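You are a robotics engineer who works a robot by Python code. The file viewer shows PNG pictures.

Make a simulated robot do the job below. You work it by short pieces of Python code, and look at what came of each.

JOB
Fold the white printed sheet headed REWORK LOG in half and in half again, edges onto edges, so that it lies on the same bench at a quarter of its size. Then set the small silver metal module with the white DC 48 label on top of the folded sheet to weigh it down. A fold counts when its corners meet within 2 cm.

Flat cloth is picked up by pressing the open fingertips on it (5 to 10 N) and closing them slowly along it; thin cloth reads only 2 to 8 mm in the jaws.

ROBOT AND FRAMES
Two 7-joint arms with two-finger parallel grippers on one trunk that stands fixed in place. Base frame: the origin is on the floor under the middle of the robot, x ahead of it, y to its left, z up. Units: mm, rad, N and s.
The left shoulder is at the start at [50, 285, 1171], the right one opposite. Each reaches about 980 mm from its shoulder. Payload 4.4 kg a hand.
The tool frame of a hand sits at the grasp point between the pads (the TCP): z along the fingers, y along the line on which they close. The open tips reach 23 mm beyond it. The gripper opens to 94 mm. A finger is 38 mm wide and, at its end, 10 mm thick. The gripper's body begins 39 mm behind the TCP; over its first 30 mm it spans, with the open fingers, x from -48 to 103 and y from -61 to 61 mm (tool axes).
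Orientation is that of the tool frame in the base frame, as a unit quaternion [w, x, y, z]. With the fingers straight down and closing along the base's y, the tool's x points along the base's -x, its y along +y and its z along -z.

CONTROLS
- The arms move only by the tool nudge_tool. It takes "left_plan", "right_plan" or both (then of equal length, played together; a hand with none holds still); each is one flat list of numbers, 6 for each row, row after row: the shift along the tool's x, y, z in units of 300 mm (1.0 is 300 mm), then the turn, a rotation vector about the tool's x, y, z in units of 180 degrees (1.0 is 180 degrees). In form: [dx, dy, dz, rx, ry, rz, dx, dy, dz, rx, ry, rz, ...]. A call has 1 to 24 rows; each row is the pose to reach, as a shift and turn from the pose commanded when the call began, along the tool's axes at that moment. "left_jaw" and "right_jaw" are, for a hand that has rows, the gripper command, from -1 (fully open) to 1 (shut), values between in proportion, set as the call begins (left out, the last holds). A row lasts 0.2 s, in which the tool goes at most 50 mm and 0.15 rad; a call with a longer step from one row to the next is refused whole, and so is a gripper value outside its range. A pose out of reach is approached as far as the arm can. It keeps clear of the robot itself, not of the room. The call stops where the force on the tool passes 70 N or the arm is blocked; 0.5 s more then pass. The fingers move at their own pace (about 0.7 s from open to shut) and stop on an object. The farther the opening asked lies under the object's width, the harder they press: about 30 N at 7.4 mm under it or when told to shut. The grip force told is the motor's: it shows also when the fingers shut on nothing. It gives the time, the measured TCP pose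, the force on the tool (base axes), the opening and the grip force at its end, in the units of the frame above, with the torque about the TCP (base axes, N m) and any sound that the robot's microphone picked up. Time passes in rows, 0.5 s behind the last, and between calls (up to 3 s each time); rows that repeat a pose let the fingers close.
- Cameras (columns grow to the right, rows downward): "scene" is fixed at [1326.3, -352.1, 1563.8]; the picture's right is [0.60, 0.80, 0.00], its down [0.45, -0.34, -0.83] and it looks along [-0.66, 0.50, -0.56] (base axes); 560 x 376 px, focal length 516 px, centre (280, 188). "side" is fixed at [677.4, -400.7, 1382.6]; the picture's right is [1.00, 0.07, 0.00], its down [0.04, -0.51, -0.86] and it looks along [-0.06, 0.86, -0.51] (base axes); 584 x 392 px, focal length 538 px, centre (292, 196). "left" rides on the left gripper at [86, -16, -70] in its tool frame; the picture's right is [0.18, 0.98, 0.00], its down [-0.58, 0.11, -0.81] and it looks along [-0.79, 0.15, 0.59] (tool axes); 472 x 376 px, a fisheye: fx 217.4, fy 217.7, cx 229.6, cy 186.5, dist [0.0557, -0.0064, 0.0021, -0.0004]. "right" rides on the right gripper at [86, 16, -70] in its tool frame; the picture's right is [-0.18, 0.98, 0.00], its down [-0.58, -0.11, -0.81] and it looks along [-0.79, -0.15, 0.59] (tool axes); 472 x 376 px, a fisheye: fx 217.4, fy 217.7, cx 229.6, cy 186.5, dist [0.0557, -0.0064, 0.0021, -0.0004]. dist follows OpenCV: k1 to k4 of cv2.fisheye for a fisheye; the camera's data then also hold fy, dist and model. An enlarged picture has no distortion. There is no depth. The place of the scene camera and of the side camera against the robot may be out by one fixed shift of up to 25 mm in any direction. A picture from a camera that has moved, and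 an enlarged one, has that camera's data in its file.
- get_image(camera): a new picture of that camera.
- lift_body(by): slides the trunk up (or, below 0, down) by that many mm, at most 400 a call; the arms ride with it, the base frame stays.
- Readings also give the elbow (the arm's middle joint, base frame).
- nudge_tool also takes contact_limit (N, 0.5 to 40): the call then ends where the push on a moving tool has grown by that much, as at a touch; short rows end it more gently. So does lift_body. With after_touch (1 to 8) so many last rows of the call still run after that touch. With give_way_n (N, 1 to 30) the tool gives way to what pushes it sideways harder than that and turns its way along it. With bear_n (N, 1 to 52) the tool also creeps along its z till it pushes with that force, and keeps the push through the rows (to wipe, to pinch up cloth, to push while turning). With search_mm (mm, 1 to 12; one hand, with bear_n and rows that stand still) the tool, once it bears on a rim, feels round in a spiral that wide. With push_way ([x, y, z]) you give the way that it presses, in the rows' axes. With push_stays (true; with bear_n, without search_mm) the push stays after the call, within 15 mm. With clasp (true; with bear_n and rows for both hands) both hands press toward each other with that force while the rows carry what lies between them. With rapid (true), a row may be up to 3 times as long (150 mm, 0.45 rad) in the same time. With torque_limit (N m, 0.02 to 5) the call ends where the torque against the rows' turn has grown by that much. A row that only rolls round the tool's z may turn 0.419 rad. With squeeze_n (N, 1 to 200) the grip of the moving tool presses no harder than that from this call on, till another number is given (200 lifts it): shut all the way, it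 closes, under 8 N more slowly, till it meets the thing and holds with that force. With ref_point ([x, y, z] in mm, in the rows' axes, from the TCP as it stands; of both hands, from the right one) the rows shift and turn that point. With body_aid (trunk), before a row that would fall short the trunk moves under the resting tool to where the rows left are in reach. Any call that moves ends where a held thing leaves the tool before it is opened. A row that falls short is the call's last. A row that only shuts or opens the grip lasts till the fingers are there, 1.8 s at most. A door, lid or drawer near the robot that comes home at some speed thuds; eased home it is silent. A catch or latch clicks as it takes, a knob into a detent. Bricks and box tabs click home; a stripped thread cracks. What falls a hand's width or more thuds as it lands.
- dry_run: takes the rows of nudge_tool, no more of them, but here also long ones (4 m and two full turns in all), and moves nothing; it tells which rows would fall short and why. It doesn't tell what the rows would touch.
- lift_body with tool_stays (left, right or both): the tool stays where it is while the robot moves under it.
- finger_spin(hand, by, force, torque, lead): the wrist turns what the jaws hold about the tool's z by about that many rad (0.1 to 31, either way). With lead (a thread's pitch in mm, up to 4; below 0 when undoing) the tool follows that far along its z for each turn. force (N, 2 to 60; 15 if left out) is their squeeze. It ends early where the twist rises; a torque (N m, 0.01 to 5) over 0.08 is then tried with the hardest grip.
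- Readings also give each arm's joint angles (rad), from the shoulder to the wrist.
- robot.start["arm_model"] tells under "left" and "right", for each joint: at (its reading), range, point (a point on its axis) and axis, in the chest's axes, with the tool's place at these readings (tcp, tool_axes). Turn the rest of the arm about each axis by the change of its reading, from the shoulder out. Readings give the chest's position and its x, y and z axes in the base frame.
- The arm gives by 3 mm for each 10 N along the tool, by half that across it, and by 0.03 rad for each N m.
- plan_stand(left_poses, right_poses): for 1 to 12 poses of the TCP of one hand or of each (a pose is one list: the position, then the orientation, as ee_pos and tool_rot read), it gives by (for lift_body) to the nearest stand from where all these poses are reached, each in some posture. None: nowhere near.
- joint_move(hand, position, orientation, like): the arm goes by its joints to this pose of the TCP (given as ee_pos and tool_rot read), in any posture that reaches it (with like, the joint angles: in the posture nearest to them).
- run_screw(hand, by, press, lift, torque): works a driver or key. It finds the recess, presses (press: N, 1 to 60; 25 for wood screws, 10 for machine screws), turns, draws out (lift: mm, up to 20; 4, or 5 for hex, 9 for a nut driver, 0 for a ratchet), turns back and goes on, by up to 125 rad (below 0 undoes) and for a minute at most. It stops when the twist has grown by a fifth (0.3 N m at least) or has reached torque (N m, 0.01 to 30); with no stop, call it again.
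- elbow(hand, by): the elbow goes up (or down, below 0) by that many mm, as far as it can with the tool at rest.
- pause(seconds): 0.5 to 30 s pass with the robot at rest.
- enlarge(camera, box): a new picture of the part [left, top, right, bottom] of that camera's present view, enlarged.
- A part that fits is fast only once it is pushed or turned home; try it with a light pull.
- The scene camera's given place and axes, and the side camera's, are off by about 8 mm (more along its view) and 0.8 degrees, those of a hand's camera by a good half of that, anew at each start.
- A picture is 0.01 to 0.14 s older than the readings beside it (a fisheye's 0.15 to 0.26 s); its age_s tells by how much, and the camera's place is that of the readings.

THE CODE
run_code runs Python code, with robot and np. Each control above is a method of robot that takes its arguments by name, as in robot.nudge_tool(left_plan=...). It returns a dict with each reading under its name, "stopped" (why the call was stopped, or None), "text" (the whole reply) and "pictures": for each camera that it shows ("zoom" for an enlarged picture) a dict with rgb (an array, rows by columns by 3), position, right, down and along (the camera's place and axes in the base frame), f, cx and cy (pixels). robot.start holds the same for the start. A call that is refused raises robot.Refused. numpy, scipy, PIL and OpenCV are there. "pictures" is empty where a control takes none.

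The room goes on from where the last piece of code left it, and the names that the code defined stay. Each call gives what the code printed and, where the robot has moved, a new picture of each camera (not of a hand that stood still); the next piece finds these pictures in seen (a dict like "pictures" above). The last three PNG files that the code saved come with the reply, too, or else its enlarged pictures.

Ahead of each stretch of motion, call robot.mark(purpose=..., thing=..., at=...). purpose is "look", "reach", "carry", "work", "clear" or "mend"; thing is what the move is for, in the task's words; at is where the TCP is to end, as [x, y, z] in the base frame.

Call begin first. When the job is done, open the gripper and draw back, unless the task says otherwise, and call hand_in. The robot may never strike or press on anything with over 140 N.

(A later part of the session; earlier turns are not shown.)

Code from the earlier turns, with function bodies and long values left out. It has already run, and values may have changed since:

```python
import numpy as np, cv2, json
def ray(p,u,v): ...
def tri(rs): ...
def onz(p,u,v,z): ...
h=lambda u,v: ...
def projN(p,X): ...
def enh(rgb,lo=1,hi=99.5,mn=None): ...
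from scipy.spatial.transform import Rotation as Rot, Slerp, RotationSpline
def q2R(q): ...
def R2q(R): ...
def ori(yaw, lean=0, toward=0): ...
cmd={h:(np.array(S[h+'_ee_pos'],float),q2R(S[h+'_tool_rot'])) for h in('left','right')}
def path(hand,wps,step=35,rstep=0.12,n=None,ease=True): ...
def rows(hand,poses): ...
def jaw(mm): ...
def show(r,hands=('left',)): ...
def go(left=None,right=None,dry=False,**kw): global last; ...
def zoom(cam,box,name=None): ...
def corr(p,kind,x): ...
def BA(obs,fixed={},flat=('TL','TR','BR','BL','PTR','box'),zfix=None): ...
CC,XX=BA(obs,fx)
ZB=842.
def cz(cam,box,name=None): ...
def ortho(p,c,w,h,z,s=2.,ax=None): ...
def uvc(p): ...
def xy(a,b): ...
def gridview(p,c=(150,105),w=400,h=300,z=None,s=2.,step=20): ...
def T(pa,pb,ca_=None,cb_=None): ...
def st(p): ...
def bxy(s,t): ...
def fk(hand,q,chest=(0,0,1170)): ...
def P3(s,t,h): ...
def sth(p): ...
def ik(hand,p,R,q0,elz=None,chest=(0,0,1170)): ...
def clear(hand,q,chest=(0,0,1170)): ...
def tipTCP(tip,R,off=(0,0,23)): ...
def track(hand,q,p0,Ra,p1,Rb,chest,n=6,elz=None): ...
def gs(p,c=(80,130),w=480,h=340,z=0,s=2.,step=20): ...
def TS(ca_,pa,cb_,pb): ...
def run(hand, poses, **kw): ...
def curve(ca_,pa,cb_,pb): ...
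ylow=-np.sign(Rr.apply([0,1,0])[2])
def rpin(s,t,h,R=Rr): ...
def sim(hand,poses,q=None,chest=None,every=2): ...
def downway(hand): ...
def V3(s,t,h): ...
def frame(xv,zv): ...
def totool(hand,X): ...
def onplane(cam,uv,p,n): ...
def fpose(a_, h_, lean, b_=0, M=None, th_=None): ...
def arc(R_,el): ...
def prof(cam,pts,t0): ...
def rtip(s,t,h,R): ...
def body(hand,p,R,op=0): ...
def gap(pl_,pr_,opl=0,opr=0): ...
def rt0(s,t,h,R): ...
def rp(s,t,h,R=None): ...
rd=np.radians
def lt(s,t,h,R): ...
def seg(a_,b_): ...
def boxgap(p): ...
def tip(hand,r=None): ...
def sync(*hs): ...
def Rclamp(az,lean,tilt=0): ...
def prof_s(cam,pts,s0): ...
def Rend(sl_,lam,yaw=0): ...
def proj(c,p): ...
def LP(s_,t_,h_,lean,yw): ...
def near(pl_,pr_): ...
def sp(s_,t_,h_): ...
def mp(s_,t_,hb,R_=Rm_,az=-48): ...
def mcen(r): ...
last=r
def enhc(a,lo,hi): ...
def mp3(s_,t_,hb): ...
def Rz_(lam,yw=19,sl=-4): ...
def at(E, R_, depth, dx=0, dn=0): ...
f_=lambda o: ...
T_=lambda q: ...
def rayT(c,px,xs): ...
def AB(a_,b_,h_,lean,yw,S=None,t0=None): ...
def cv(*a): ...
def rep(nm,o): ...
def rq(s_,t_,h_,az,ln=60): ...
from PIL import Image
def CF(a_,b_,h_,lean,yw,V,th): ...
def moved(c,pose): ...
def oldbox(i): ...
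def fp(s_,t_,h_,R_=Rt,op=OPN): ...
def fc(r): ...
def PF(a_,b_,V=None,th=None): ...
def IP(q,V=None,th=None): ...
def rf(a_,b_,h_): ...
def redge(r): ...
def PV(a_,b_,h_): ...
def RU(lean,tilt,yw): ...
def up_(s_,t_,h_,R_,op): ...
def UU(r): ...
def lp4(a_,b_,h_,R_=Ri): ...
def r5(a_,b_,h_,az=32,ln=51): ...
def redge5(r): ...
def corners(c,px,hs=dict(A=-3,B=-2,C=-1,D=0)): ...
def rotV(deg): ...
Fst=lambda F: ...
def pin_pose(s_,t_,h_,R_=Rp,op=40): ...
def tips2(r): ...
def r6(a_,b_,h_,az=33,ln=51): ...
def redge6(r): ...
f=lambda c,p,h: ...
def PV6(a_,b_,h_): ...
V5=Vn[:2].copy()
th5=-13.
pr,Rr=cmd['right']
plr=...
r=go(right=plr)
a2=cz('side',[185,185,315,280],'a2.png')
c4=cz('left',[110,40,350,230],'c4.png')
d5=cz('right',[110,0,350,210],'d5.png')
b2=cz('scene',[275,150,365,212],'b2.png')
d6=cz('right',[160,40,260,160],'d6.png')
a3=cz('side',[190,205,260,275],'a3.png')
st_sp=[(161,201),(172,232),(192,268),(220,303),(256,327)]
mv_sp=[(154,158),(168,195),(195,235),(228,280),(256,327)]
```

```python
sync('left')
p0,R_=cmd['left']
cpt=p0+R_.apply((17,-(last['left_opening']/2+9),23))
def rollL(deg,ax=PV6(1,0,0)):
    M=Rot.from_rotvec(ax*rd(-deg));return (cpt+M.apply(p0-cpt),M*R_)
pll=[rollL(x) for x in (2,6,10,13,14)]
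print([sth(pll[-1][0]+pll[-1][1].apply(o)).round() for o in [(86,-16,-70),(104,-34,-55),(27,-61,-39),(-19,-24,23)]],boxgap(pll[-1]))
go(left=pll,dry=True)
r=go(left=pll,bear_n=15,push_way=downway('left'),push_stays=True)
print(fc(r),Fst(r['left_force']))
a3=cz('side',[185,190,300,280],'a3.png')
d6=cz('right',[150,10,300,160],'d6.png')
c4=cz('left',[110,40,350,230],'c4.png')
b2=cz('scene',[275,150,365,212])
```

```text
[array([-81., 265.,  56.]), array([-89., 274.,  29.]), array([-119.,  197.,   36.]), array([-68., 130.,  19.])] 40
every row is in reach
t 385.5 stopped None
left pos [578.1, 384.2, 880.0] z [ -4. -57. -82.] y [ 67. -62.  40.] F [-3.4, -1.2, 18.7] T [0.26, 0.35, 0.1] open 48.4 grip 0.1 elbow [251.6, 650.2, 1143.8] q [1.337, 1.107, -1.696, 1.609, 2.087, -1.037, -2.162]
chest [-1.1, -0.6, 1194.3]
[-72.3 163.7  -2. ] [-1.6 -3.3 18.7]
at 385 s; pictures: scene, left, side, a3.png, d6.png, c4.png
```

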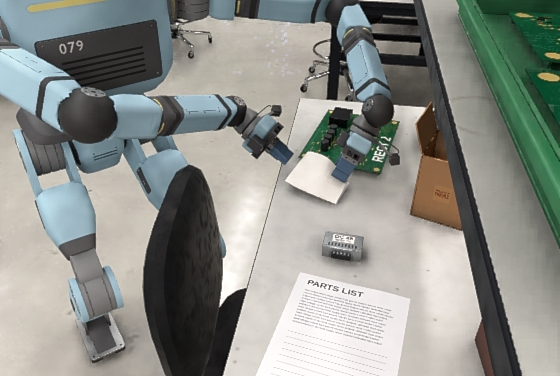

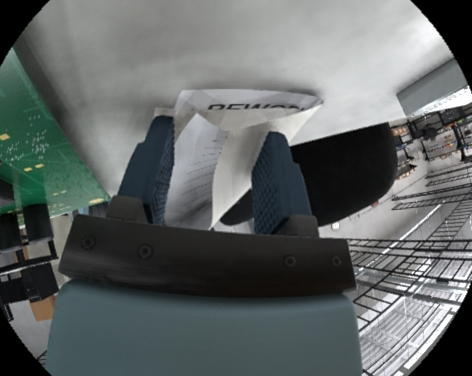

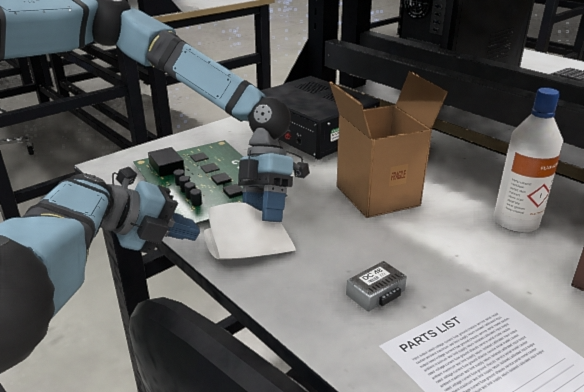

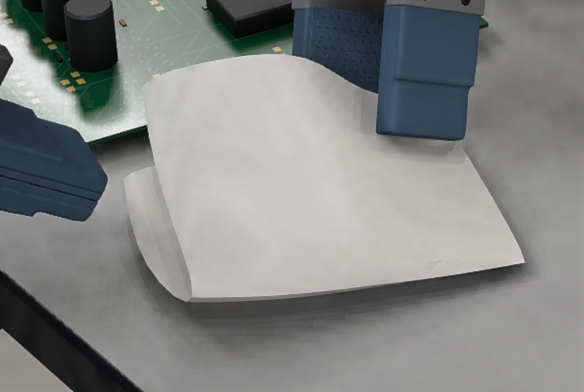

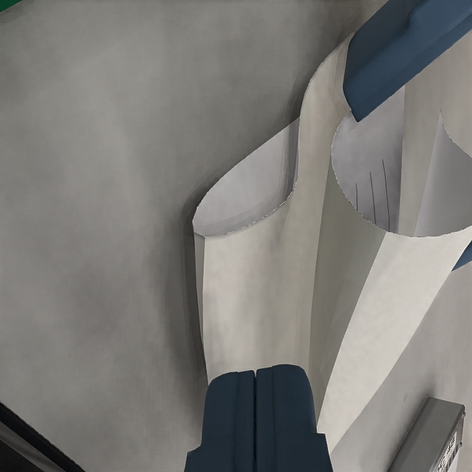

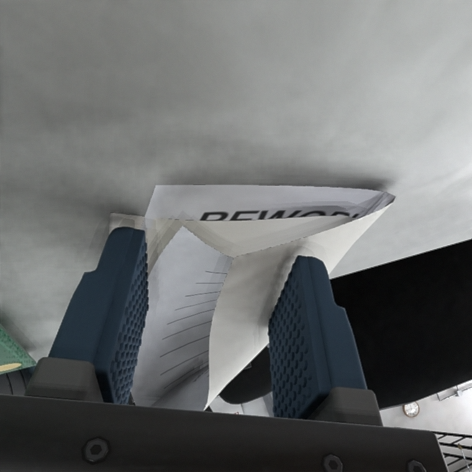

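```python
Image.fromarray(b2['rgb']).save('b2.png')
Q=corners(c4,dict(A=(156,185),B=(110,213)),dict(A=-3,B=-3))
print('kink',TS(d6,(205,237),a3,(124,181)),'V',TS(a3,(190,298),b2,(72,209)) )
d7=cz('right',[195,10,285,100],'d7.png')
c5=cz('left',[150,70,340,150],'c5.png')
```

```text
{'A': [-60.9, 176.8], 'B': [-75.2, 167.1]}
rel A {'A': [0.0, 0.0], 'B': [-11.9, -12.8]}
{'AB': 17.4}
kink (array([-96. ,  57.2,  15.5]), 1.1) V (array([-3.5, 26.7, 19. ]), 4.0)
at 385 s; pictures: b2.png, d7.png, c5.png
```

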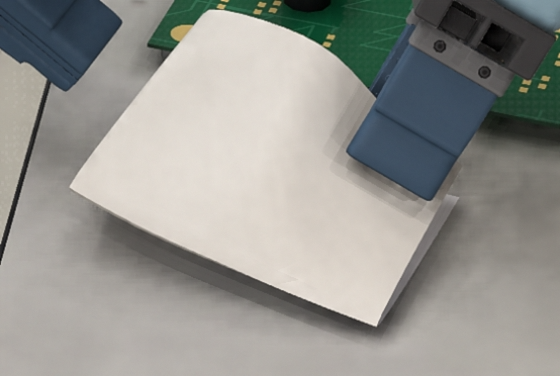

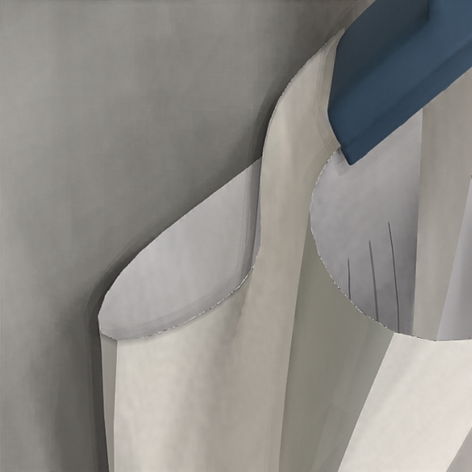

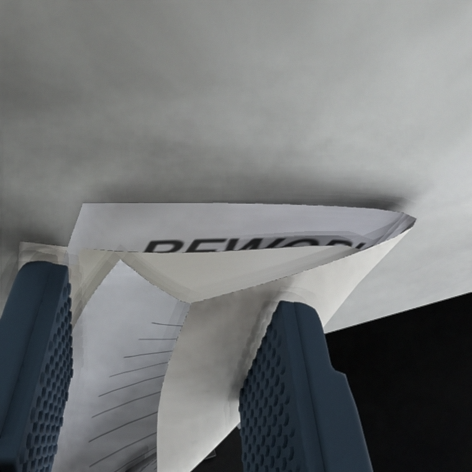

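```python
import inspect
from PIL import Image
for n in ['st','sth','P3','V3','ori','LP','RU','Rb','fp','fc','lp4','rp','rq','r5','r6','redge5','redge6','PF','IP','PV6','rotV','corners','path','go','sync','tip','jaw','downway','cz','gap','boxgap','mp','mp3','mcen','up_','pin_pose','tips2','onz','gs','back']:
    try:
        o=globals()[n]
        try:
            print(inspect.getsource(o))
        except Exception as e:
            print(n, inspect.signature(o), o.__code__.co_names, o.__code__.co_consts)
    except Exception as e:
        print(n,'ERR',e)
ims={}
for c in ['scene','side','left','right']:
    ims[c]=robot.get_image(camera=c)['pictures'][c]
W=Image.new('RGB',(1168,784))
W.paste(Image.fromarray(ims['scene']['rgb']),(0,0));W.paste(Image.fromarray(ims['side']['rgb']),(584,0))
W.paste(Image.fromarray(ims['left']['rgb']),(0,400));W.paste(Image.fromarray(ims['right']['rgb']),(584,400))
W.save('all.png')
```

```text
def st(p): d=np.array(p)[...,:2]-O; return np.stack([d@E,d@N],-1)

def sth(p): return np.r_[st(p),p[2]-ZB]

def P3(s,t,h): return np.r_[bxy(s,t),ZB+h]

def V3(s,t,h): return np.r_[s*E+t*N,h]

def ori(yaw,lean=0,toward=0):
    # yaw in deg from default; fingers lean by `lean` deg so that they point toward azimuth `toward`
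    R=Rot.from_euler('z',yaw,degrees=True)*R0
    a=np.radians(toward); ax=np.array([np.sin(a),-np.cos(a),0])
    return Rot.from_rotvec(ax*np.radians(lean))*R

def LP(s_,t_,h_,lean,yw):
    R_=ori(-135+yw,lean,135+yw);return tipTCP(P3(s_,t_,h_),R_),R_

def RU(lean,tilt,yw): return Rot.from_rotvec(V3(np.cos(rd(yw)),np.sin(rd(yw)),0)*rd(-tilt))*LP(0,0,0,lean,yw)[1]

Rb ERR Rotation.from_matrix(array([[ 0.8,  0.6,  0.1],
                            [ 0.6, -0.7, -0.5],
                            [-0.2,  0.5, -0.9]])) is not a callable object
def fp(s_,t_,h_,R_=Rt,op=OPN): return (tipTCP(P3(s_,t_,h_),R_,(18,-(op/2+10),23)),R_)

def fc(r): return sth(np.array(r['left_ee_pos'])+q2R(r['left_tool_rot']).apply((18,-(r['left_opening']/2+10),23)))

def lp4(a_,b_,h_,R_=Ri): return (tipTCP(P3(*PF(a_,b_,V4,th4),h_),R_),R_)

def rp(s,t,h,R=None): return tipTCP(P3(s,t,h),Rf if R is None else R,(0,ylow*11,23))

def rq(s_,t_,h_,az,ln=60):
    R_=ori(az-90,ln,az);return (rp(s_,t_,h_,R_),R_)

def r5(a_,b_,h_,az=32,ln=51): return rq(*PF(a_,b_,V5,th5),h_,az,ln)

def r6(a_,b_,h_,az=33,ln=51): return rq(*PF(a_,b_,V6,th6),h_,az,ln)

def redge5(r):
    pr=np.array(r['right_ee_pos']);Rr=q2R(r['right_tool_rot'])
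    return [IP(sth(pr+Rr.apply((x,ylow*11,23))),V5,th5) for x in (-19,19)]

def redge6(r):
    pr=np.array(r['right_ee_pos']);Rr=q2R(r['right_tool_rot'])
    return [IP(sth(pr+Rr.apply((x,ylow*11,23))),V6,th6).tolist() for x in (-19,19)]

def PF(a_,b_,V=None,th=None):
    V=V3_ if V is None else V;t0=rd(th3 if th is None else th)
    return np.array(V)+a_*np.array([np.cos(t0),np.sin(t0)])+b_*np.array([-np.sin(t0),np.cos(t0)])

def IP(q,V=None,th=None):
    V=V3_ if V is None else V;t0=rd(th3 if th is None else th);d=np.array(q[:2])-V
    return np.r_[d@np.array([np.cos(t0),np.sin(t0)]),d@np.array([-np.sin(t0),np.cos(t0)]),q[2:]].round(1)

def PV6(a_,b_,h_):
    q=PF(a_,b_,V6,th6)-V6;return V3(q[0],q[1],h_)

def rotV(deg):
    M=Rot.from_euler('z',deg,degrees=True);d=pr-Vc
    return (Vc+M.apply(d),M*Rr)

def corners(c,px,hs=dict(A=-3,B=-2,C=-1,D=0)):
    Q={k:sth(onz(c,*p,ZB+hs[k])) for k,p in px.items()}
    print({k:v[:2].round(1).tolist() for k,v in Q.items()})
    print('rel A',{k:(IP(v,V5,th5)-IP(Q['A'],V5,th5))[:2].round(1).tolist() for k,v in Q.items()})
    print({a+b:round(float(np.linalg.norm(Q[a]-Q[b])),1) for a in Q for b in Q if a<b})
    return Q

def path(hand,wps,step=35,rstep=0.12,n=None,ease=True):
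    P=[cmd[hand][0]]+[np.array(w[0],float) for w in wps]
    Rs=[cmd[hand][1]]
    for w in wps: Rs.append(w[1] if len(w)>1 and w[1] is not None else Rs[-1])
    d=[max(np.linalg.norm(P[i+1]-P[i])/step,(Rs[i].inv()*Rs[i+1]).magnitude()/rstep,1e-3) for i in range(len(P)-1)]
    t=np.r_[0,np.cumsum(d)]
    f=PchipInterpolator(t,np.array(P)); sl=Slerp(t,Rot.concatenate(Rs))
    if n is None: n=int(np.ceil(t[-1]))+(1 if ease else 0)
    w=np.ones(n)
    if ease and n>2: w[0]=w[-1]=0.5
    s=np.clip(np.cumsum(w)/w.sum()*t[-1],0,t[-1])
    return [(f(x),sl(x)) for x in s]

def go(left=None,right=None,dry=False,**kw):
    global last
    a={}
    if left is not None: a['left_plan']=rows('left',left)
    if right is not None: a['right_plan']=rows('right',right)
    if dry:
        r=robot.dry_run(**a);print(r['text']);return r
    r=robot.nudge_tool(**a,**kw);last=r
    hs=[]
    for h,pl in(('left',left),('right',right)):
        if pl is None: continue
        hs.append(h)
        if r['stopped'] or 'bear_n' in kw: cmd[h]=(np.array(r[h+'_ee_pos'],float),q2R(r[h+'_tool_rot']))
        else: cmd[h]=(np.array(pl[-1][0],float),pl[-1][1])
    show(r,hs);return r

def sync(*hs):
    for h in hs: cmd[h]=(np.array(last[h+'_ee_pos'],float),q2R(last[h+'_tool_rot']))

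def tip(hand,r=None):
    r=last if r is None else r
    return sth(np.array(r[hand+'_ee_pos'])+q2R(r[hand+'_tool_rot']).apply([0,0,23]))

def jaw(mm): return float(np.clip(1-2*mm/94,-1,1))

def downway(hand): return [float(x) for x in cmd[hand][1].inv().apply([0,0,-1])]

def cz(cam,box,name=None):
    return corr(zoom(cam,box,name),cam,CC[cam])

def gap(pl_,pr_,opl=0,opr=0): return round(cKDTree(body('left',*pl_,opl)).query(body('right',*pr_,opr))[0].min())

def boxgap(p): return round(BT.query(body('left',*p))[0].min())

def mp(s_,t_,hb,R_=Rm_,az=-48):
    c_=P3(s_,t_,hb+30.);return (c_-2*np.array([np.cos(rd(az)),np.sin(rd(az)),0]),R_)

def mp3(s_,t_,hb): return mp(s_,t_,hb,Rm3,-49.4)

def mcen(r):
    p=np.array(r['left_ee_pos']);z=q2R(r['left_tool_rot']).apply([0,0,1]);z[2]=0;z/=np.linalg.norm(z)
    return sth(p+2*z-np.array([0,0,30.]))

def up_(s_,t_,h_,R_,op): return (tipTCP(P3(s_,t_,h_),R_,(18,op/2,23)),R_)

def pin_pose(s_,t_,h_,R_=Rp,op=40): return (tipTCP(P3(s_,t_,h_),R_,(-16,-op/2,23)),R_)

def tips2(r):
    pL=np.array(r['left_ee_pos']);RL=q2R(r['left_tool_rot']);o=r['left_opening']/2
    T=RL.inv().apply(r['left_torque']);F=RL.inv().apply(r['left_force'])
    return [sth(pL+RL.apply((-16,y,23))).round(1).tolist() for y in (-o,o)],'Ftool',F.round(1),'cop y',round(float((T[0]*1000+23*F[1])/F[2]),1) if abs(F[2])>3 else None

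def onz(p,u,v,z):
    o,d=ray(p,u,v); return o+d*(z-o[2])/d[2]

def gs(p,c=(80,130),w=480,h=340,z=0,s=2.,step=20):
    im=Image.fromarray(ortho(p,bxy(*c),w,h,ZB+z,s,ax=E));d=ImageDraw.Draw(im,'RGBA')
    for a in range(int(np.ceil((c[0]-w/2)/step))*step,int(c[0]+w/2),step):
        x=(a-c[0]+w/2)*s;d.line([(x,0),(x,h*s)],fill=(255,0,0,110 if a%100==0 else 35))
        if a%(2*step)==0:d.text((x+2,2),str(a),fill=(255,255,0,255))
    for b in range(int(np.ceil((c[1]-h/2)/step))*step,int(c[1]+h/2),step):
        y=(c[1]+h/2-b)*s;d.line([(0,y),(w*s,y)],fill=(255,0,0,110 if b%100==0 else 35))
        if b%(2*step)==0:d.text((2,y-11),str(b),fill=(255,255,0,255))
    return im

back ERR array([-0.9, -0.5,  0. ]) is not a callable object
at 385 s; pictures: all.png
```

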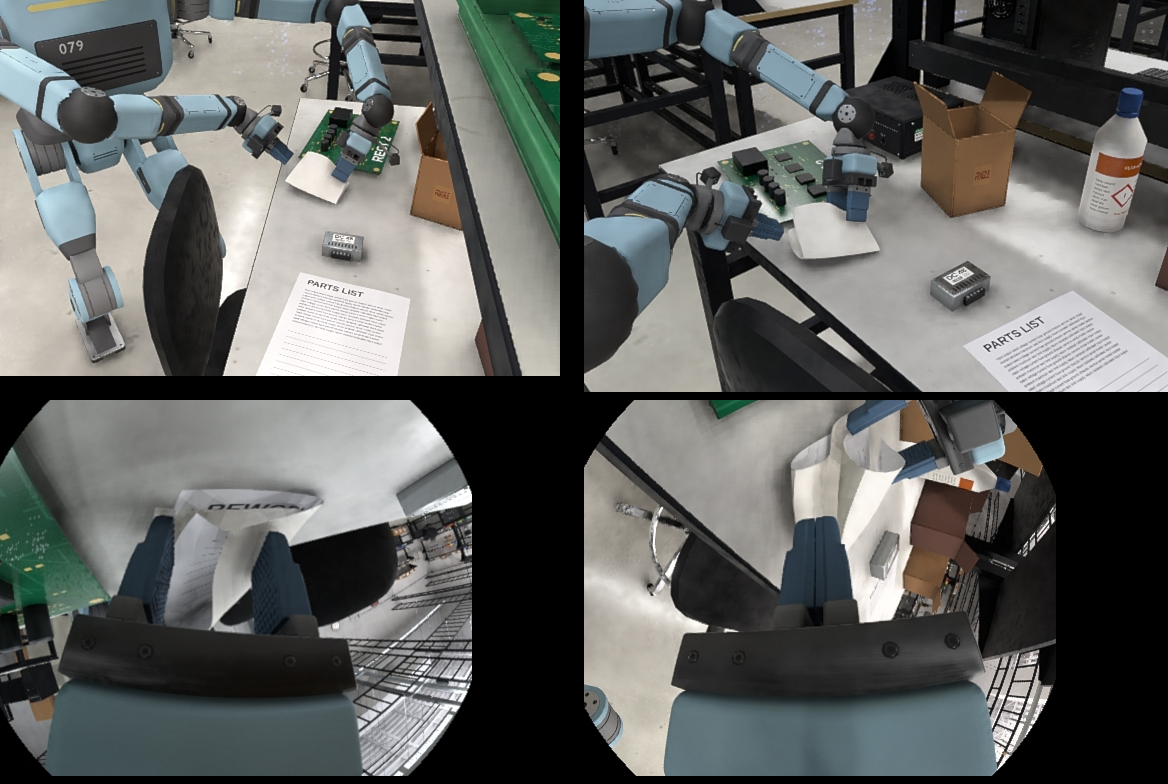

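```python
def Z(cam,box,name=None):
    return cz(cam,box,name)
import inspect
print(CC)
cS=cz('side',[170,160,330,280],'a.png')
cR=cz('right',[170,0,350,140],'b.png')
cL=cz('left',[130,70,350,240],'c.png')
print(last['text'])
```

```text
{'scene': array([ -2.1,  13.2, -12.6,  -0. ,  -0. ,  -0. ]), 'side': array([  8.2,   4.3, -24.5,   0. ,  -0. ,   0. ]), 'left': array([ 5.2,  0.1,  1.8, -0. ,  0. , -0. ]), 'right': array([-5.6, -0.3,  2. , -0. , -0. , -0. ])}
time_s: 385.5
left_ee_pos: [578.1, 384.2, 880.0]
left_tool_rot: [0.274, 0.892, 0.337, -0.125]
left_force: [-3.4, -1.2, 18.7]
left_still pressing with: 15
left_torque: [0.26, 0.35, 0.1]
left_opening: 48.4
left_finger_force: 0.1
left_joint angles: [1.337, 1.107, -1.696, 1.609, 2.087, -1.037, -2.162]
left_elbow: [251.6, 650.2, 1143.8]
right_ee_pos: [458.2, 290.1, 897.7]
right_tool_rot: [0.231, 0.437, 0.763, 0.417]
right_force: [0.0, -0.1, -0.8]
right_torque: [-0.03, 0.0, 0.0]
right_opening: 0.0
right_finger_force: 0.0
right_joint angles: [1.403, -0.302, -1.955, 1.522, -2.786, 1.199, 0.182]
right_elbow: [438.8, -140.6, 1122.1]
left joints allow a turn about the tool's z of: [0.873, -5.411]
trunk travel left (down, up): [-273.0, 291.0]
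chest position: [-1.1, -0.6, 1194.3]
chest axes: [[1.0, 0.0, 0.002], [0.0, 1.0, 0.0012], [-0.002, -0.0012, 1.0]]
at 385 s; pictures: a.png, b.png, c.png
```

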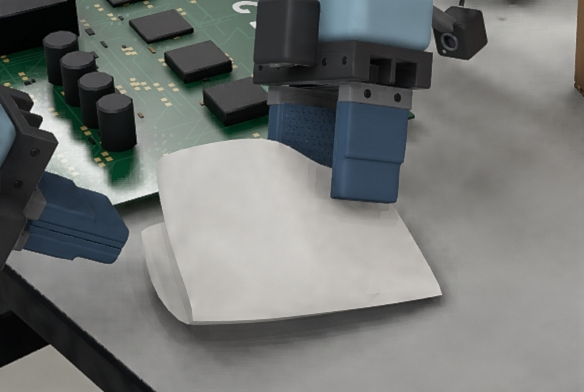

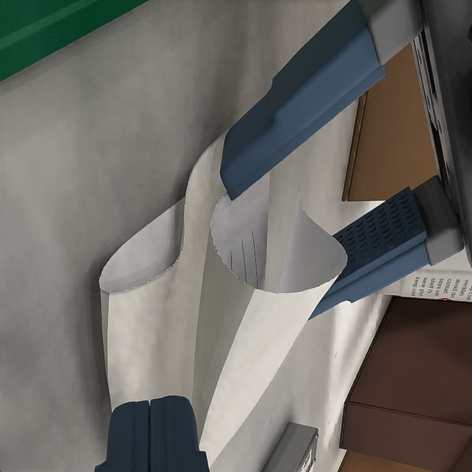

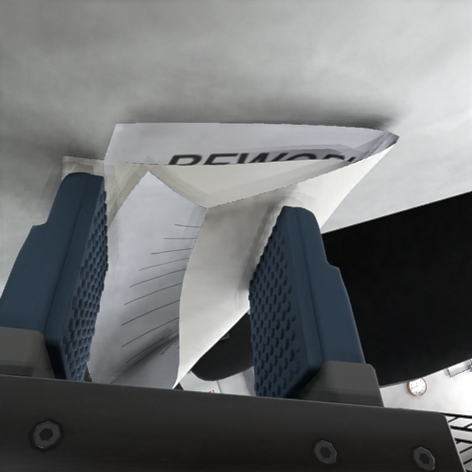

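```python
cSc=cz('scene',[270,135,370,215],'a.png')
cL2=cz('left',[150,75,250,185],'b.png')
cL3=cz('left',[250,70,350,170],'c.png')
print(cSc['rgb'].shape,cL2['rgb'].shape,cL3['rgb'].shape)
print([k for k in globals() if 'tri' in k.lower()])
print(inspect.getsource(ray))
```

```text
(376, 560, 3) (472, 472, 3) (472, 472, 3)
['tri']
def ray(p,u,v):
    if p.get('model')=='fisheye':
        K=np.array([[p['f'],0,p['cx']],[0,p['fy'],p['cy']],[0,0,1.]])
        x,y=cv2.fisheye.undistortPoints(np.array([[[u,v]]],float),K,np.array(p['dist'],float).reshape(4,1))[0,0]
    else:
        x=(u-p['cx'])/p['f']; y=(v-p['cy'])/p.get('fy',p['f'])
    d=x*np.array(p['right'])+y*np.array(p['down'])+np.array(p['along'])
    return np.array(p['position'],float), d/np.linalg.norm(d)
at 385 s; pictures: a.png, b.png, c.png
```

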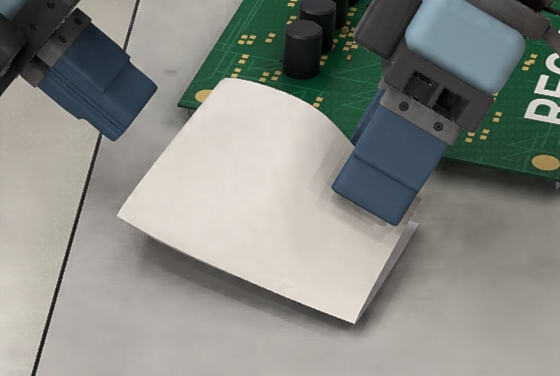

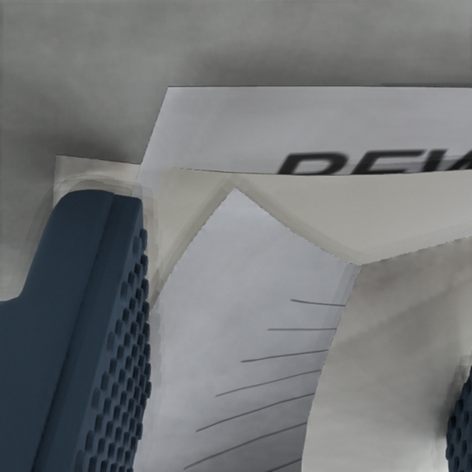

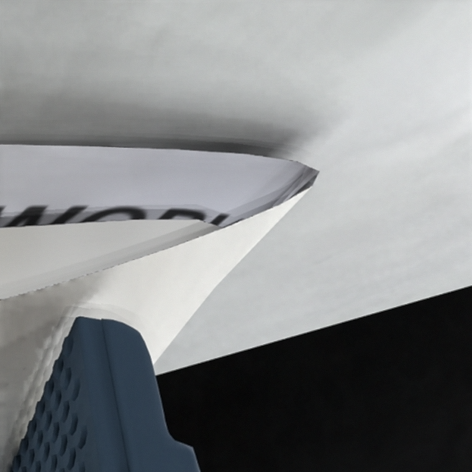

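```python
def T3(*obs):
    A_=np.zeros((3,3));b_=np.zeros(3);rs=[]
    for c,u,v in obs:
        o,d=ray(c,u,v);M=np.eye(3)-np.outer(d,d);A_+=M;b_+=M@o;rs.append((o,M))
    p=np.linalg.solve(A_,b_)
    return sth(p).round(1),[round(float(np.linalg.norm(M@(p-o))),1) for o,M in rs]
print('K',T3((cL3,319,173),(cSc,356,323),(cS,442,295)))
print('K ls',T3((cL3,319,173),(cSc,356,323)),T3((cL3,319,173),(cS,442,295)),T3((cSc,356,323),(cS,442,295)))
print('V',T3((cSc,118,215),(cS,192,322)))
print('A',T3((cL2,168,87),(cSc,419,223)), sth(onz(cL2,168,87,ZB-3)))
print('B',sth(onz(cL2,56,157,ZB-3)))
print('D',T3((cL2,360,265),(cR,300,200)))
print('C',T3((cL2,234,188),(cR,262,175)))
print('top spine end',T3((cSc,222,79),(cS,162,155),(cR,347,255)))
print('stat spine end',T3((cS,142,231),(cR,101,281)))
```

```text
K (array([ 41.3, 150.9,   4.1]), [0.7, 0.3, 0.5])
K ls (array([ 41.6, 151.1,   4.2]), [0.4, 0.4]) (array([ 41.4, 150.9,   4. ]), [0.6, 0.6]) (array([ 40.7, 150.8,   3.8]), [0.1, 0.1])
V (array([-1.3, 25.2, 26.1]), [0.4, 0.4])
A (array([-61.4, 177.8,  -2. ]), [0.3, 0.3]) [-61.  176.8  -3. ]
B [-75.2 166.8  -3. ]
D (array([-45.5, 176.5,  23.3]), [0.6, 0.6])
C (array([-57. , 173.4,   8.6]), [0.5, 0.5])
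top spine end (array([-90.3,  71.6,  65.9]), [7.2, 4.3, 11.4])
stat spine end (array([-99. ,  58.8,  14.2]), [0.2, 0.2])
at 385 s; pictures: none, as the robot has not moved
```

```python
cK=cz('left',[280,85,330,135],'a.png')
cK2=cz('scene',[315,170,360,210],'b.png')
cV=cz('side',[200,205,260,260],'c.png')
Aq=np.array([-61.2,177.3]);Kq=np.array([41.3,150.9]);ea=(Kq-Aq)/np.linalg.norm(Kq-Aq);eb=np.array([-ea[1],ea[0]])
def onback(c,u,v,off=0):
    o,d=ray(c,u,v);p0=P3(*(Aq+off*eb),0);n=V3(eb[0],eb[1],0)
    p=sth(o+d*((p0-o)@n)/(d@n));return round(float((p[:2]-Aq)@ea),1),round(float(p[2]),1)
for uv in [(0,144),(100,146),(180,149),(230,152),(260,155),(290,159),(319,173),(313,185),(270,208),(215,230),(100,270),(0,300)]:
    print(uv,onback(cL3,*uv))
```

```text
(0, 144) (39.3, -2.5)
(100, 146) (57.7, -2.1)
(180, 149) (74.5, -1.4)
(230, 152) (86.0, -0.8)
(260, 155) (93.3, -0.1)
(290, 159) (100.8, 0.7)
(319, 173) (107.3, 3.6)
(313, 185) (104.3, 5.8)
(270, 208) (90.5, 9.6)
(215, 230) (75.3, 12.8)
(100, 270) (48.9, 17.4)
(0, 300) (30.2, 20.1)
at 385 s; pictures: a.png, b.png, c.png
```

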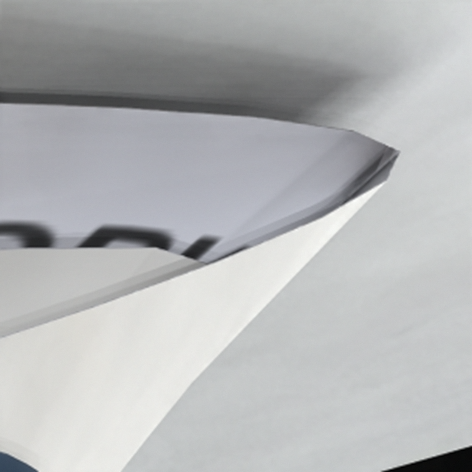

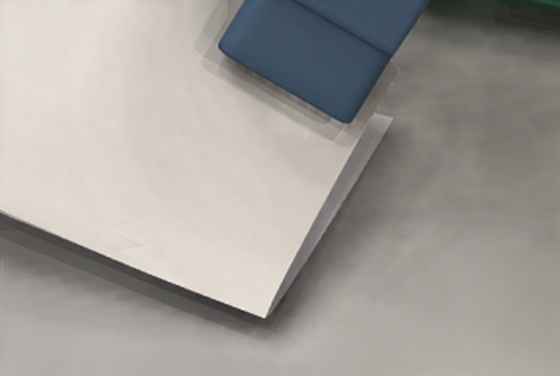

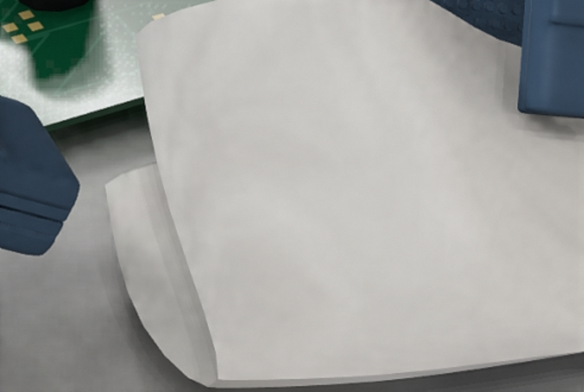

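```python
p0=corr(robot.start['pictures']['scene'],'scene',CC['scene']);p1=corr(robot.start['pictures']['side'],'side',CC['side'])
a=gs(p0,(60,150),480,380,0,1.6);b=gs(p1,(60,150),480,380,0,1.6)
W=Image.new('RGB',(a.width*2,a.height));W.paste(a,(0,0));W.paste(b,(a.width,0));W.save('a.png')
```

```text
at 385 s; pictures: a.png
```

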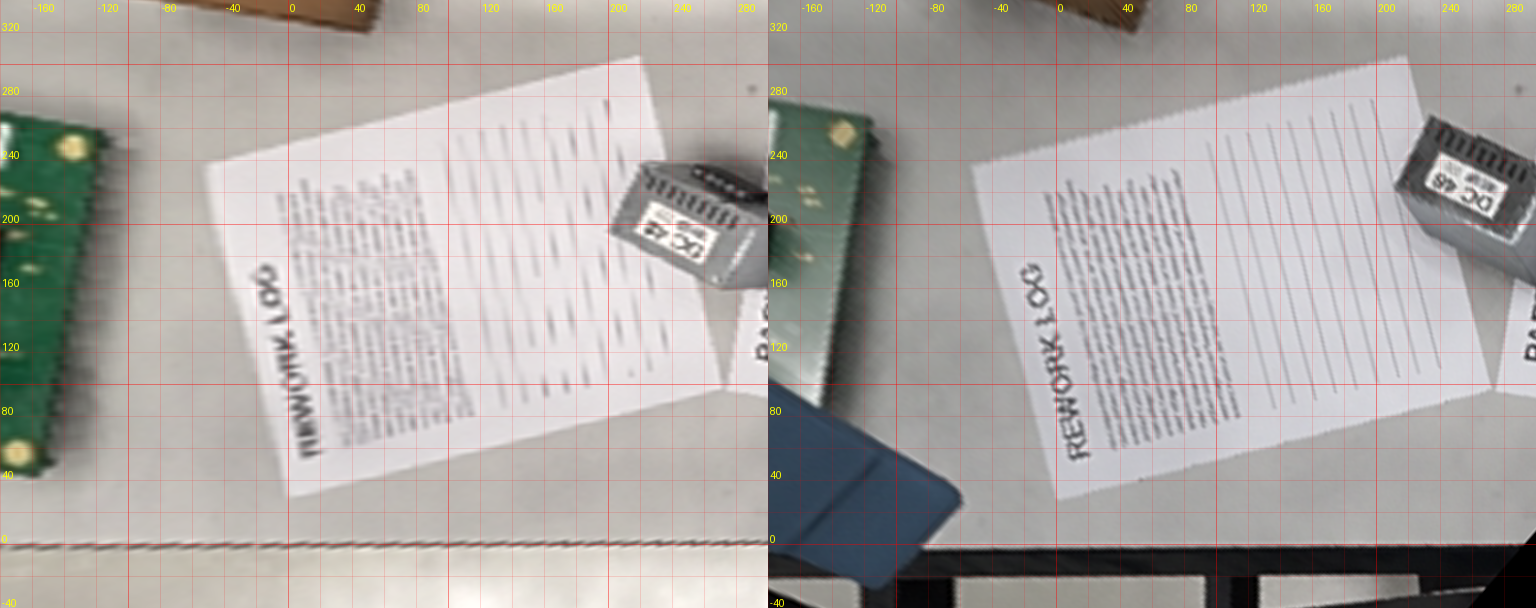

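```python
V7=np.array([2.,24.]);th7=-15.
def I7(q): return IP(q,V7,th7)
for k,q in dict(A=(-61.2,177.3,-2.5),B=(-75.2,166.8,-3),C=(-57,173.4,8.6),D=(-45.5,176.5,23.3),K=(41.3,150.9,4.1),V=(-1.3,25.2,26.1),S=(-99,58.8,14.2)).items(): print(k,I7(np.array(q)))
def ona(c,u,v,a0):
    o,d=ray(c,u,v);p0=P3(*PF(a0,0,V7,th7),0);n=V3(np.cos(rd(th7)),np.sin(rd(th7)),0)
    return I7(sth(o+d*((p0-o)@n)/(d@n)))
print('right cam',I7(sth(cR['position'])),'side',I7(sth(cS['position'])),'scene',I7(sth(cSc['position'])),'left',I7(sth(cL['position'])))
print('stat loop')
for uv in [(185,198),(140,228),(112,255),(100,280),(103,292),(140,285),(170,268),(182,245),(184,200),(200,155),(226,127)]:
    print(uv,ona(cR,*uv,-108))
print('top loop')
for uv in [(220,200),(211,225),(218,260),(250,288),(300,293),(335,278),(347,255),(330,230),(302,202)]:
    print(uv,ona(cR,*uv,-102),ona(cR,*uv,-95))
print('top end',T3((cSc,222,79),(cS,162,155)),I7(T3((cSc,222,79),(cS,162,155))[0]))
print('top end',I7(T3((cSc,222,79),(cR,347,255))[0]),T3((cSc,222,79),(cR,347,255))[1],I7(T3((cS,162,155),(cR,347,255))[0]),T3((cS,162,155),(cR,347,255))[1])
for uv in [(335,278),(300,293),(250,288)]: print(uv,I7(T3((cS,162,155),(cR,*uv))[0]),T3((cS,162,155),(cR,*uv))[1])
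print([I7(sth(np.array(last['right_ee_pos'])+q2R(last['right_tool_rot']).apply((x,ylow*11,23)))) for x in (-19,19)],ylow)
cR0=cz('right',[120,0,400,200],'a.png')
```

```text
A [-100.7  131.7   -2.5]
B [-111.5  118.    -3. ]
C [-95.7 129.    8.6]
D [-85.4 135.   23.3]
K [  5.1 132.7   4.1]
V [-3.5  0.3 26.1]
S [-106.6    7.5   14.2]
right cam [-152.4  -85.2  102.1] side [ 666.5 -193.3  549.4] scene [941.6 400.8 718. ] left [-138.1  213.2   56.3]
stat loop
(185, 198) [-108.    64.6    8.7]
(140, 228) [-108.    39.7    6.5]
(112, 255) [-108.    20.4    9.3]
(100, 280) [-108.     5.4   16.2]
(103, 292) [-108.    -0.6   21.8]
(140, 285) [-108.     4.5   30.3]
(170, 268) [-108.    14.4   33.4]
(182, 245) [-108.    28.3   28.9]
(184, 200) [-108.    62.8    9.4]
(200, 155) [-108.   113.   -12.3]
(226, 127) [-108.   153.7  -21. ]
top loop
(220, 200) [-102.    81.6   12.9] [-95.  104.8   0.5]
(211, 225) [-102.    59.3   21.2] [-95.   79.3   9.9]
(218, 260) [-102.    34.4   36.8] [-95.   51.   27.7]
(250, 288) [-102.    19.7   53.7] [-95.   34.2  46.9]
(300, 293) [-102.    19.1   67. ] [-95.   33.6  62.1]
(335, 278) [-102.    27.6   72.3] [-95.   43.3  68.2]
(347, 255) [-102.    40.3   71.1] [-95.   57.7  66.8]
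(330, 230) [-102.    55.8   61.4] [-95.   75.3  55.7]
(302, 202) [-102.    77.6   44.9] [-95.  100.2  37. ]
top end (array([-86. ,  68. ,  62.9]), [1.3, 1.3]) [-96.4  19.7  62.9]
top end [-101.8   23.3   67.9] [9.3, 9.3] [-104.2   23.7   68. ] [7.8, 7.8]
(335, 278) [-100.8   22.5   68.1] [6.0, 6.0]
(300, 293) [-99.8  21.2  64.4] [2.0, 2.0]
(250, 288) [-103.7   20.3   56.7] [3.2, 3.2]
[array([-47.3, -21.4,  33.7]), array([-85.3, -21.9,  34.2])] -1.0
at 385 s; pictures: a.png
```

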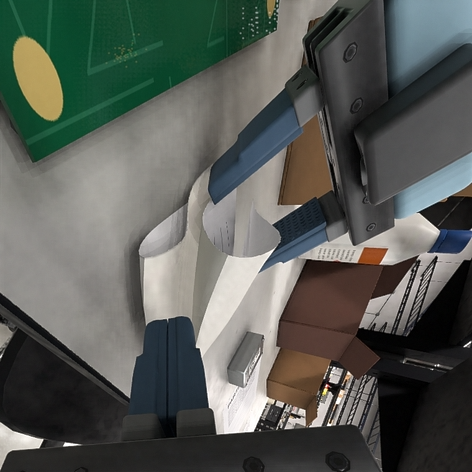

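```python
def PV7(a_,b_,h_):
    q=PF(a_,b_,V7,th7)-V7;return V3(q[0],q[1],h_)
def P7(a_,b_,h_): return P3(*PF(a_,b_,V7,th7),h_)
def Rpin(az,ln,roll):
    R_=ori(az-90,ln,az);return R_*Rot.from_euler('z',roll,degrees=True)
def ax7(R_): 
    B_=np.array([PV7(1,0,0),PV7(0,1,0),PV7(0,0,1)]);return (B_@R_.as_matrix()).T.round(2)
def pp(a_,b_,h_,az,ln,roll):
    R_=Rpin(az,ln,roll);return (P7(a_,b_,h_)-R_.apply((0,0,23)),R_)
for roll in (0,20,-20): print(roll,ax7(Rpin(30,60,roll)).tolist())
def benchclear(hand,p,op):
    q=body(hand,*p,op);s_=st(q);m=(s_[:,1]>-2)
    loc=p[1].inv().apply(q-p[0]);m&=loc[:,2]<-38
    return round(float((q[m,2]-ZB).min()),1) if m.any() else None
Lp=(np.array(last['left_ee_pos']),q2R(last['left_tool_rot']))
print(cmd['right'][0],last['right_ee_pos'])
```

```text
0 [[-1.0, 0.0, -0.0], [0.0, 0.5, 0.87], [0.0, 0.87, -0.5]]
20 [[-0.94, 0.17, 0.3], [0.34, 0.47, 0.81], [0.0, 0.87, -0.5]]
-20 [[-0.94, -0.17, -0.3], [-0.34, 0.47, 0.81], [0.0, 0.87, -0.5]]
[458.9 291.2 898.4] [458.2, 290.1, 897.7]
at 385 s; pictures: none, as the robot has not moved
```

```python
def lowpad(a_,b_,h_,az,ln,roll,op):
    R_=Rpin(az,ln,roll);return (P7(a_,b_,h_)-R_.apply((0,-op/2,23)),R_)
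pre=lowpad(-82,2,49.5,30,60,18,44);ins=lowpad(-82,22,38.5,30,60,18,44)
fin=lowpad(-86,14,11,34,54,0,2)
for p,op in((pre,44),(ins,44),(fin,2)): print(benchclear('right',p,op),gap(Lp,p,48,op))
r=go(right=[pre,ins,lowpad(-82,26,40,30,60,18,2),fin,lowpad(-86,14,11,34,60,0,2),lowpad(-92,10,11,36,60,0,2)],dry=True)
```

```text
71.1 61
37.4 43
29.3 62
every row is in reach
at 385 s; pictures: scene, side
```

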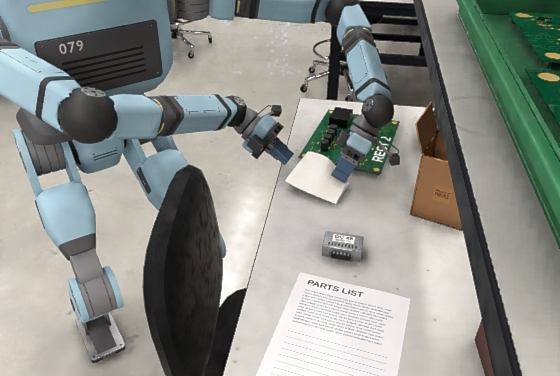

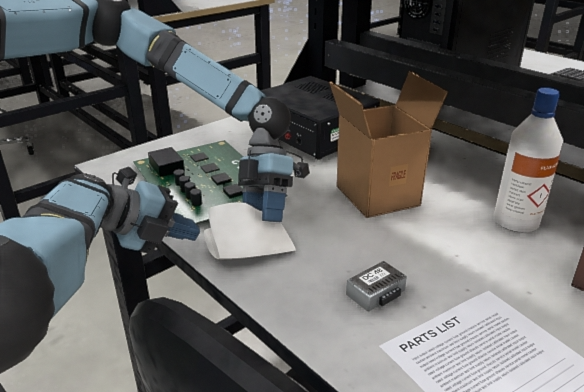

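```python
robot.mark(purpose='mend',thing='top half of the REWORK LOG sheet (pinch it to bring its corners onto the lower ones)',at=[float(x) for x in ins[0]])
r=go(right=path('right',[pre],step=14),right_jaw=jaw(44))
print(r.get('left_still pressing with'),r['left_force'],fc(r))
cR=cz('right',[130,40,370,280],'a.png');cS=cz('side',[170,160,290,270],'b.png')
```

```text
t 386.7 stopped None
right pos [477.4, 311.3, 920.2] z [ 75.  43. -50.] y [56. -3. 82.] F [0.7, 0.6, -0.4] T [0.0, 0.0, 0.01] open 43.9 grip 0.1 elbow [432.1, -137.7, 1099.4] q [1.335, -0.312, -1.866, 1.447, -2.868, 1.216, 0.396]
chest [-2.6, -1.6, 1196.1]
15 [-2.8, -1.7, 16.4] [-72.1 163.8  -2. ]
at 387 s; pictures: scene, right, side, a.png, b.png
```

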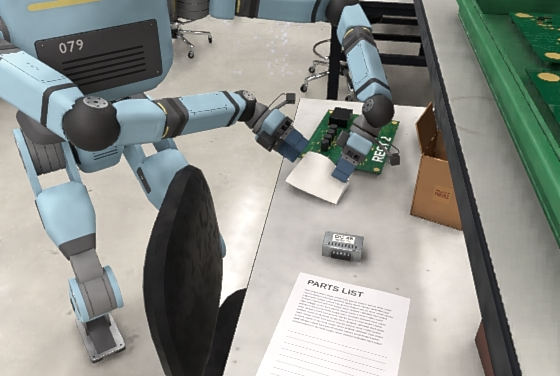

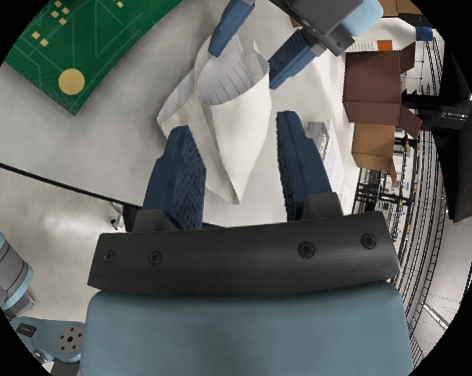

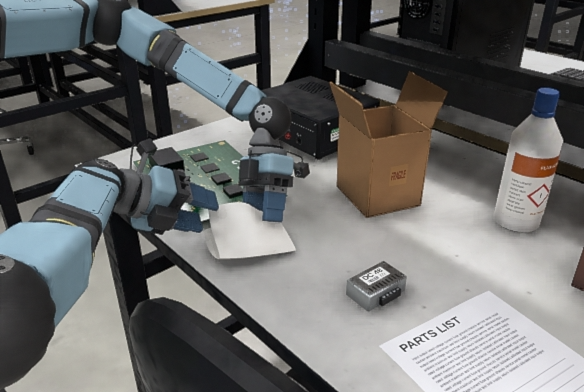

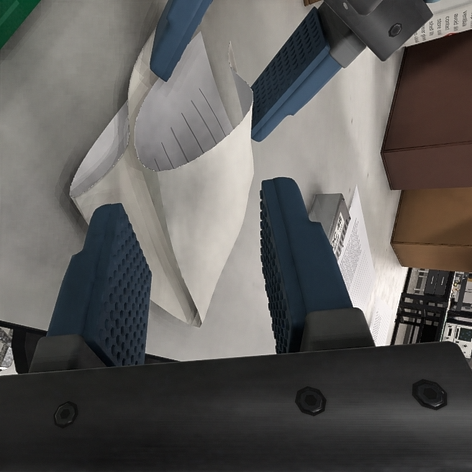

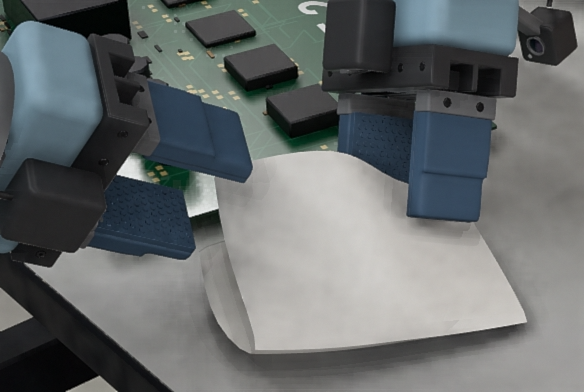

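```python
ins=lowpad(-82,23,38.5,30,60,18,44)
r=go(right=path('right',[ins],step=7))
print(r.get('left_still pressing with'),r['left_force'],fc(r))
cR=cz('right',[130,40,370,280],'a.png');cS=cz('side',[170,160,290,270],'b.png');cL=cz('left',[130,70,350,240],'c.png')
```

```text
t 388.1 stopped None
right pos [494.1, 322.8, 908.3] z [ 75.  43. -50.] y [56. -3. 83.] F [0.3, -0.8, -1.5] T [-0.02, 0.01, -0.02] open 43.9 grip 0.1 elbow [429.1, -129.6, 1094.6] q [1.319, -0.335, -1.873, 1.363, -2.869, 1.161, 0.382]
chest [-2.5, -1.6, 1196.0]
15 [-3.3, -1.7, 16.2] [-72.2 163.9  -2. ]
at 388 s; pictures: scene, right, side, a.png, b.png, c.png
```

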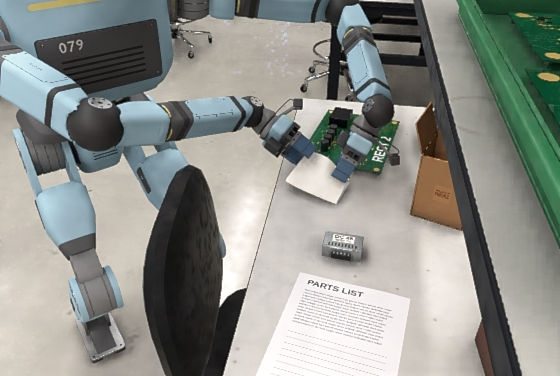

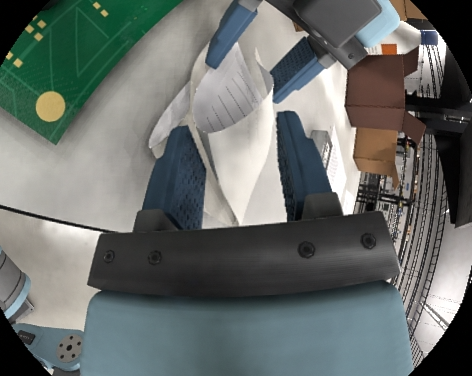

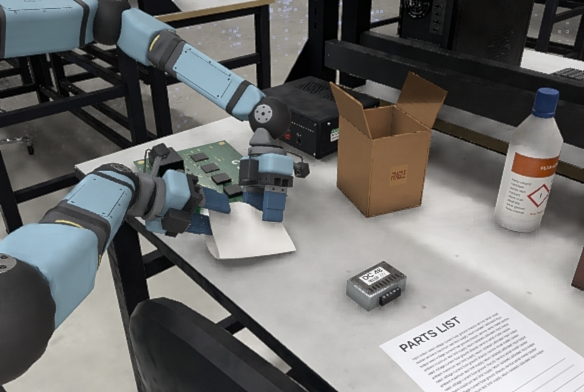

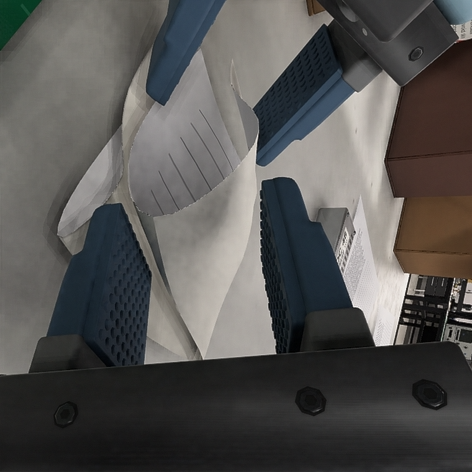

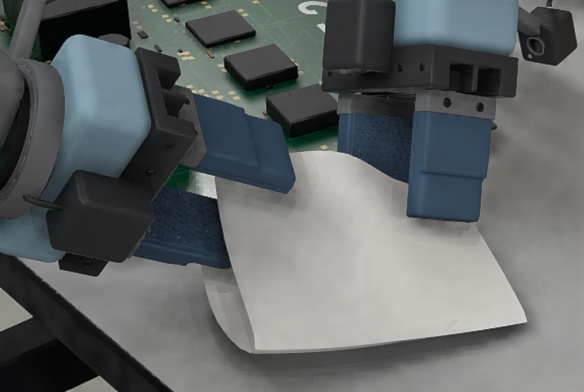

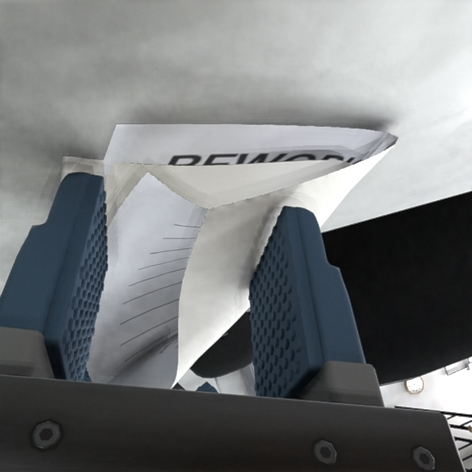

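```python
R_=ins[1];cl=(ins[0]+R_.apply((0,-8,2)),R_)
pl=path('right',[cl],n=4)+[cl]*3
r=go(right=pl,right_jaw=1.0,squeeze_n=29)
print(r.get('left_still pressing with'),r['left_force'],fc(r))
cR=cz('right',[130,40,370,280],'a.png');cS=cz('side',[170,160,310,280],'b.png');cL=cz('left',[130,70,350,240],'c.png')
```

```text
t 389.5 stopped None
right pos [492.2, 322.0, 901.0] z [ 76.  43. -50.] y [56. -3. 83.] F [-0.7, -1.3, 0.2] T [-0.06, -0.01, -0.1] open 2.0 grip 29.5 elbow [427.4, -128.5, 1091.8] q [1.323, -0.344, -1.89, 1.358, -2.866, 1.162, 0.398]
chest [-2.3, -1.4, 1193.0]
15 [-1.6, -0.8, 16.4] [-72.  164.   -1.9]
at 390 s; pictures: scene, right, side, a.png, b.png, c.png
```

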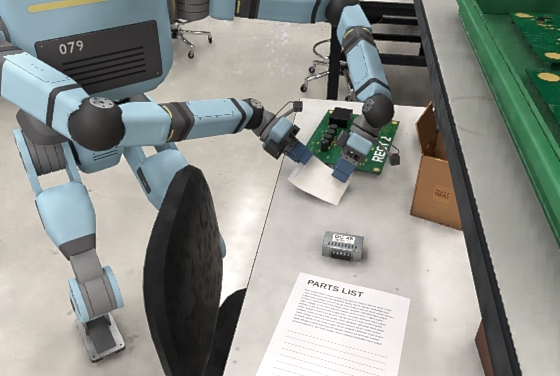

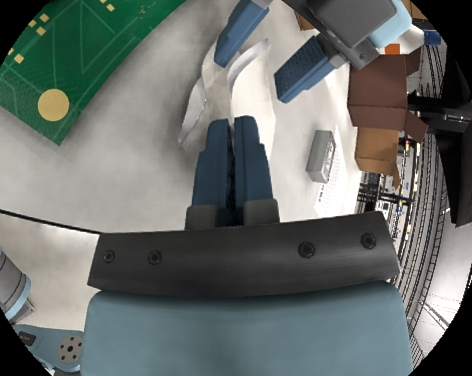

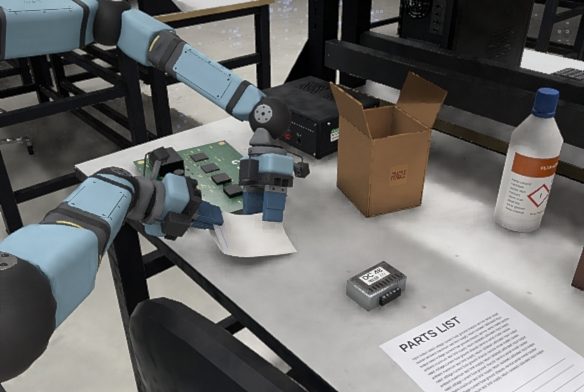

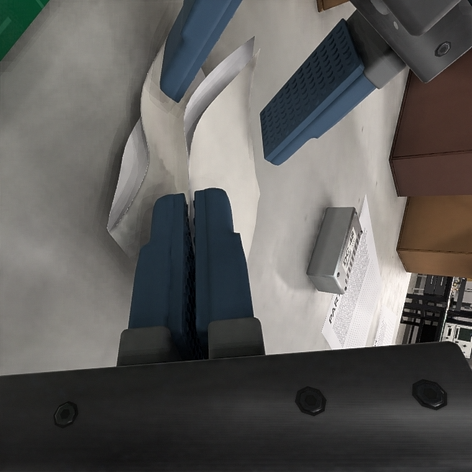

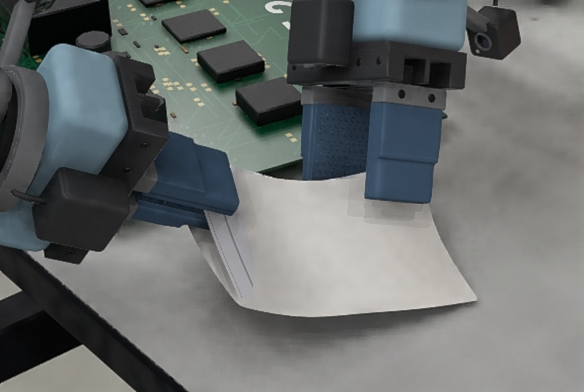

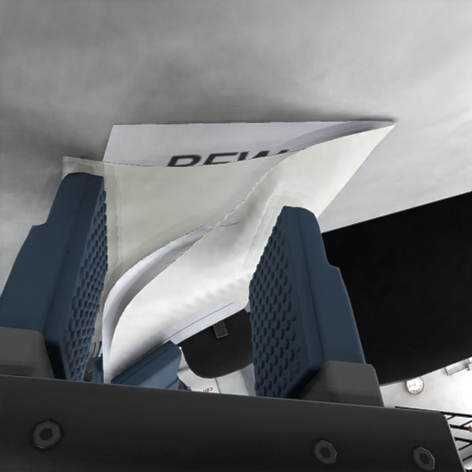

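```python
cL2=cz('left',[165,95,275,215],'a.png');cR2=cz('right',[190,25,290,125],'b.png');cSc=cz('scene',[275,135,375,215],'c.png')
```

```text
at 390 s; pictures: a.png, b.png, c.png
```

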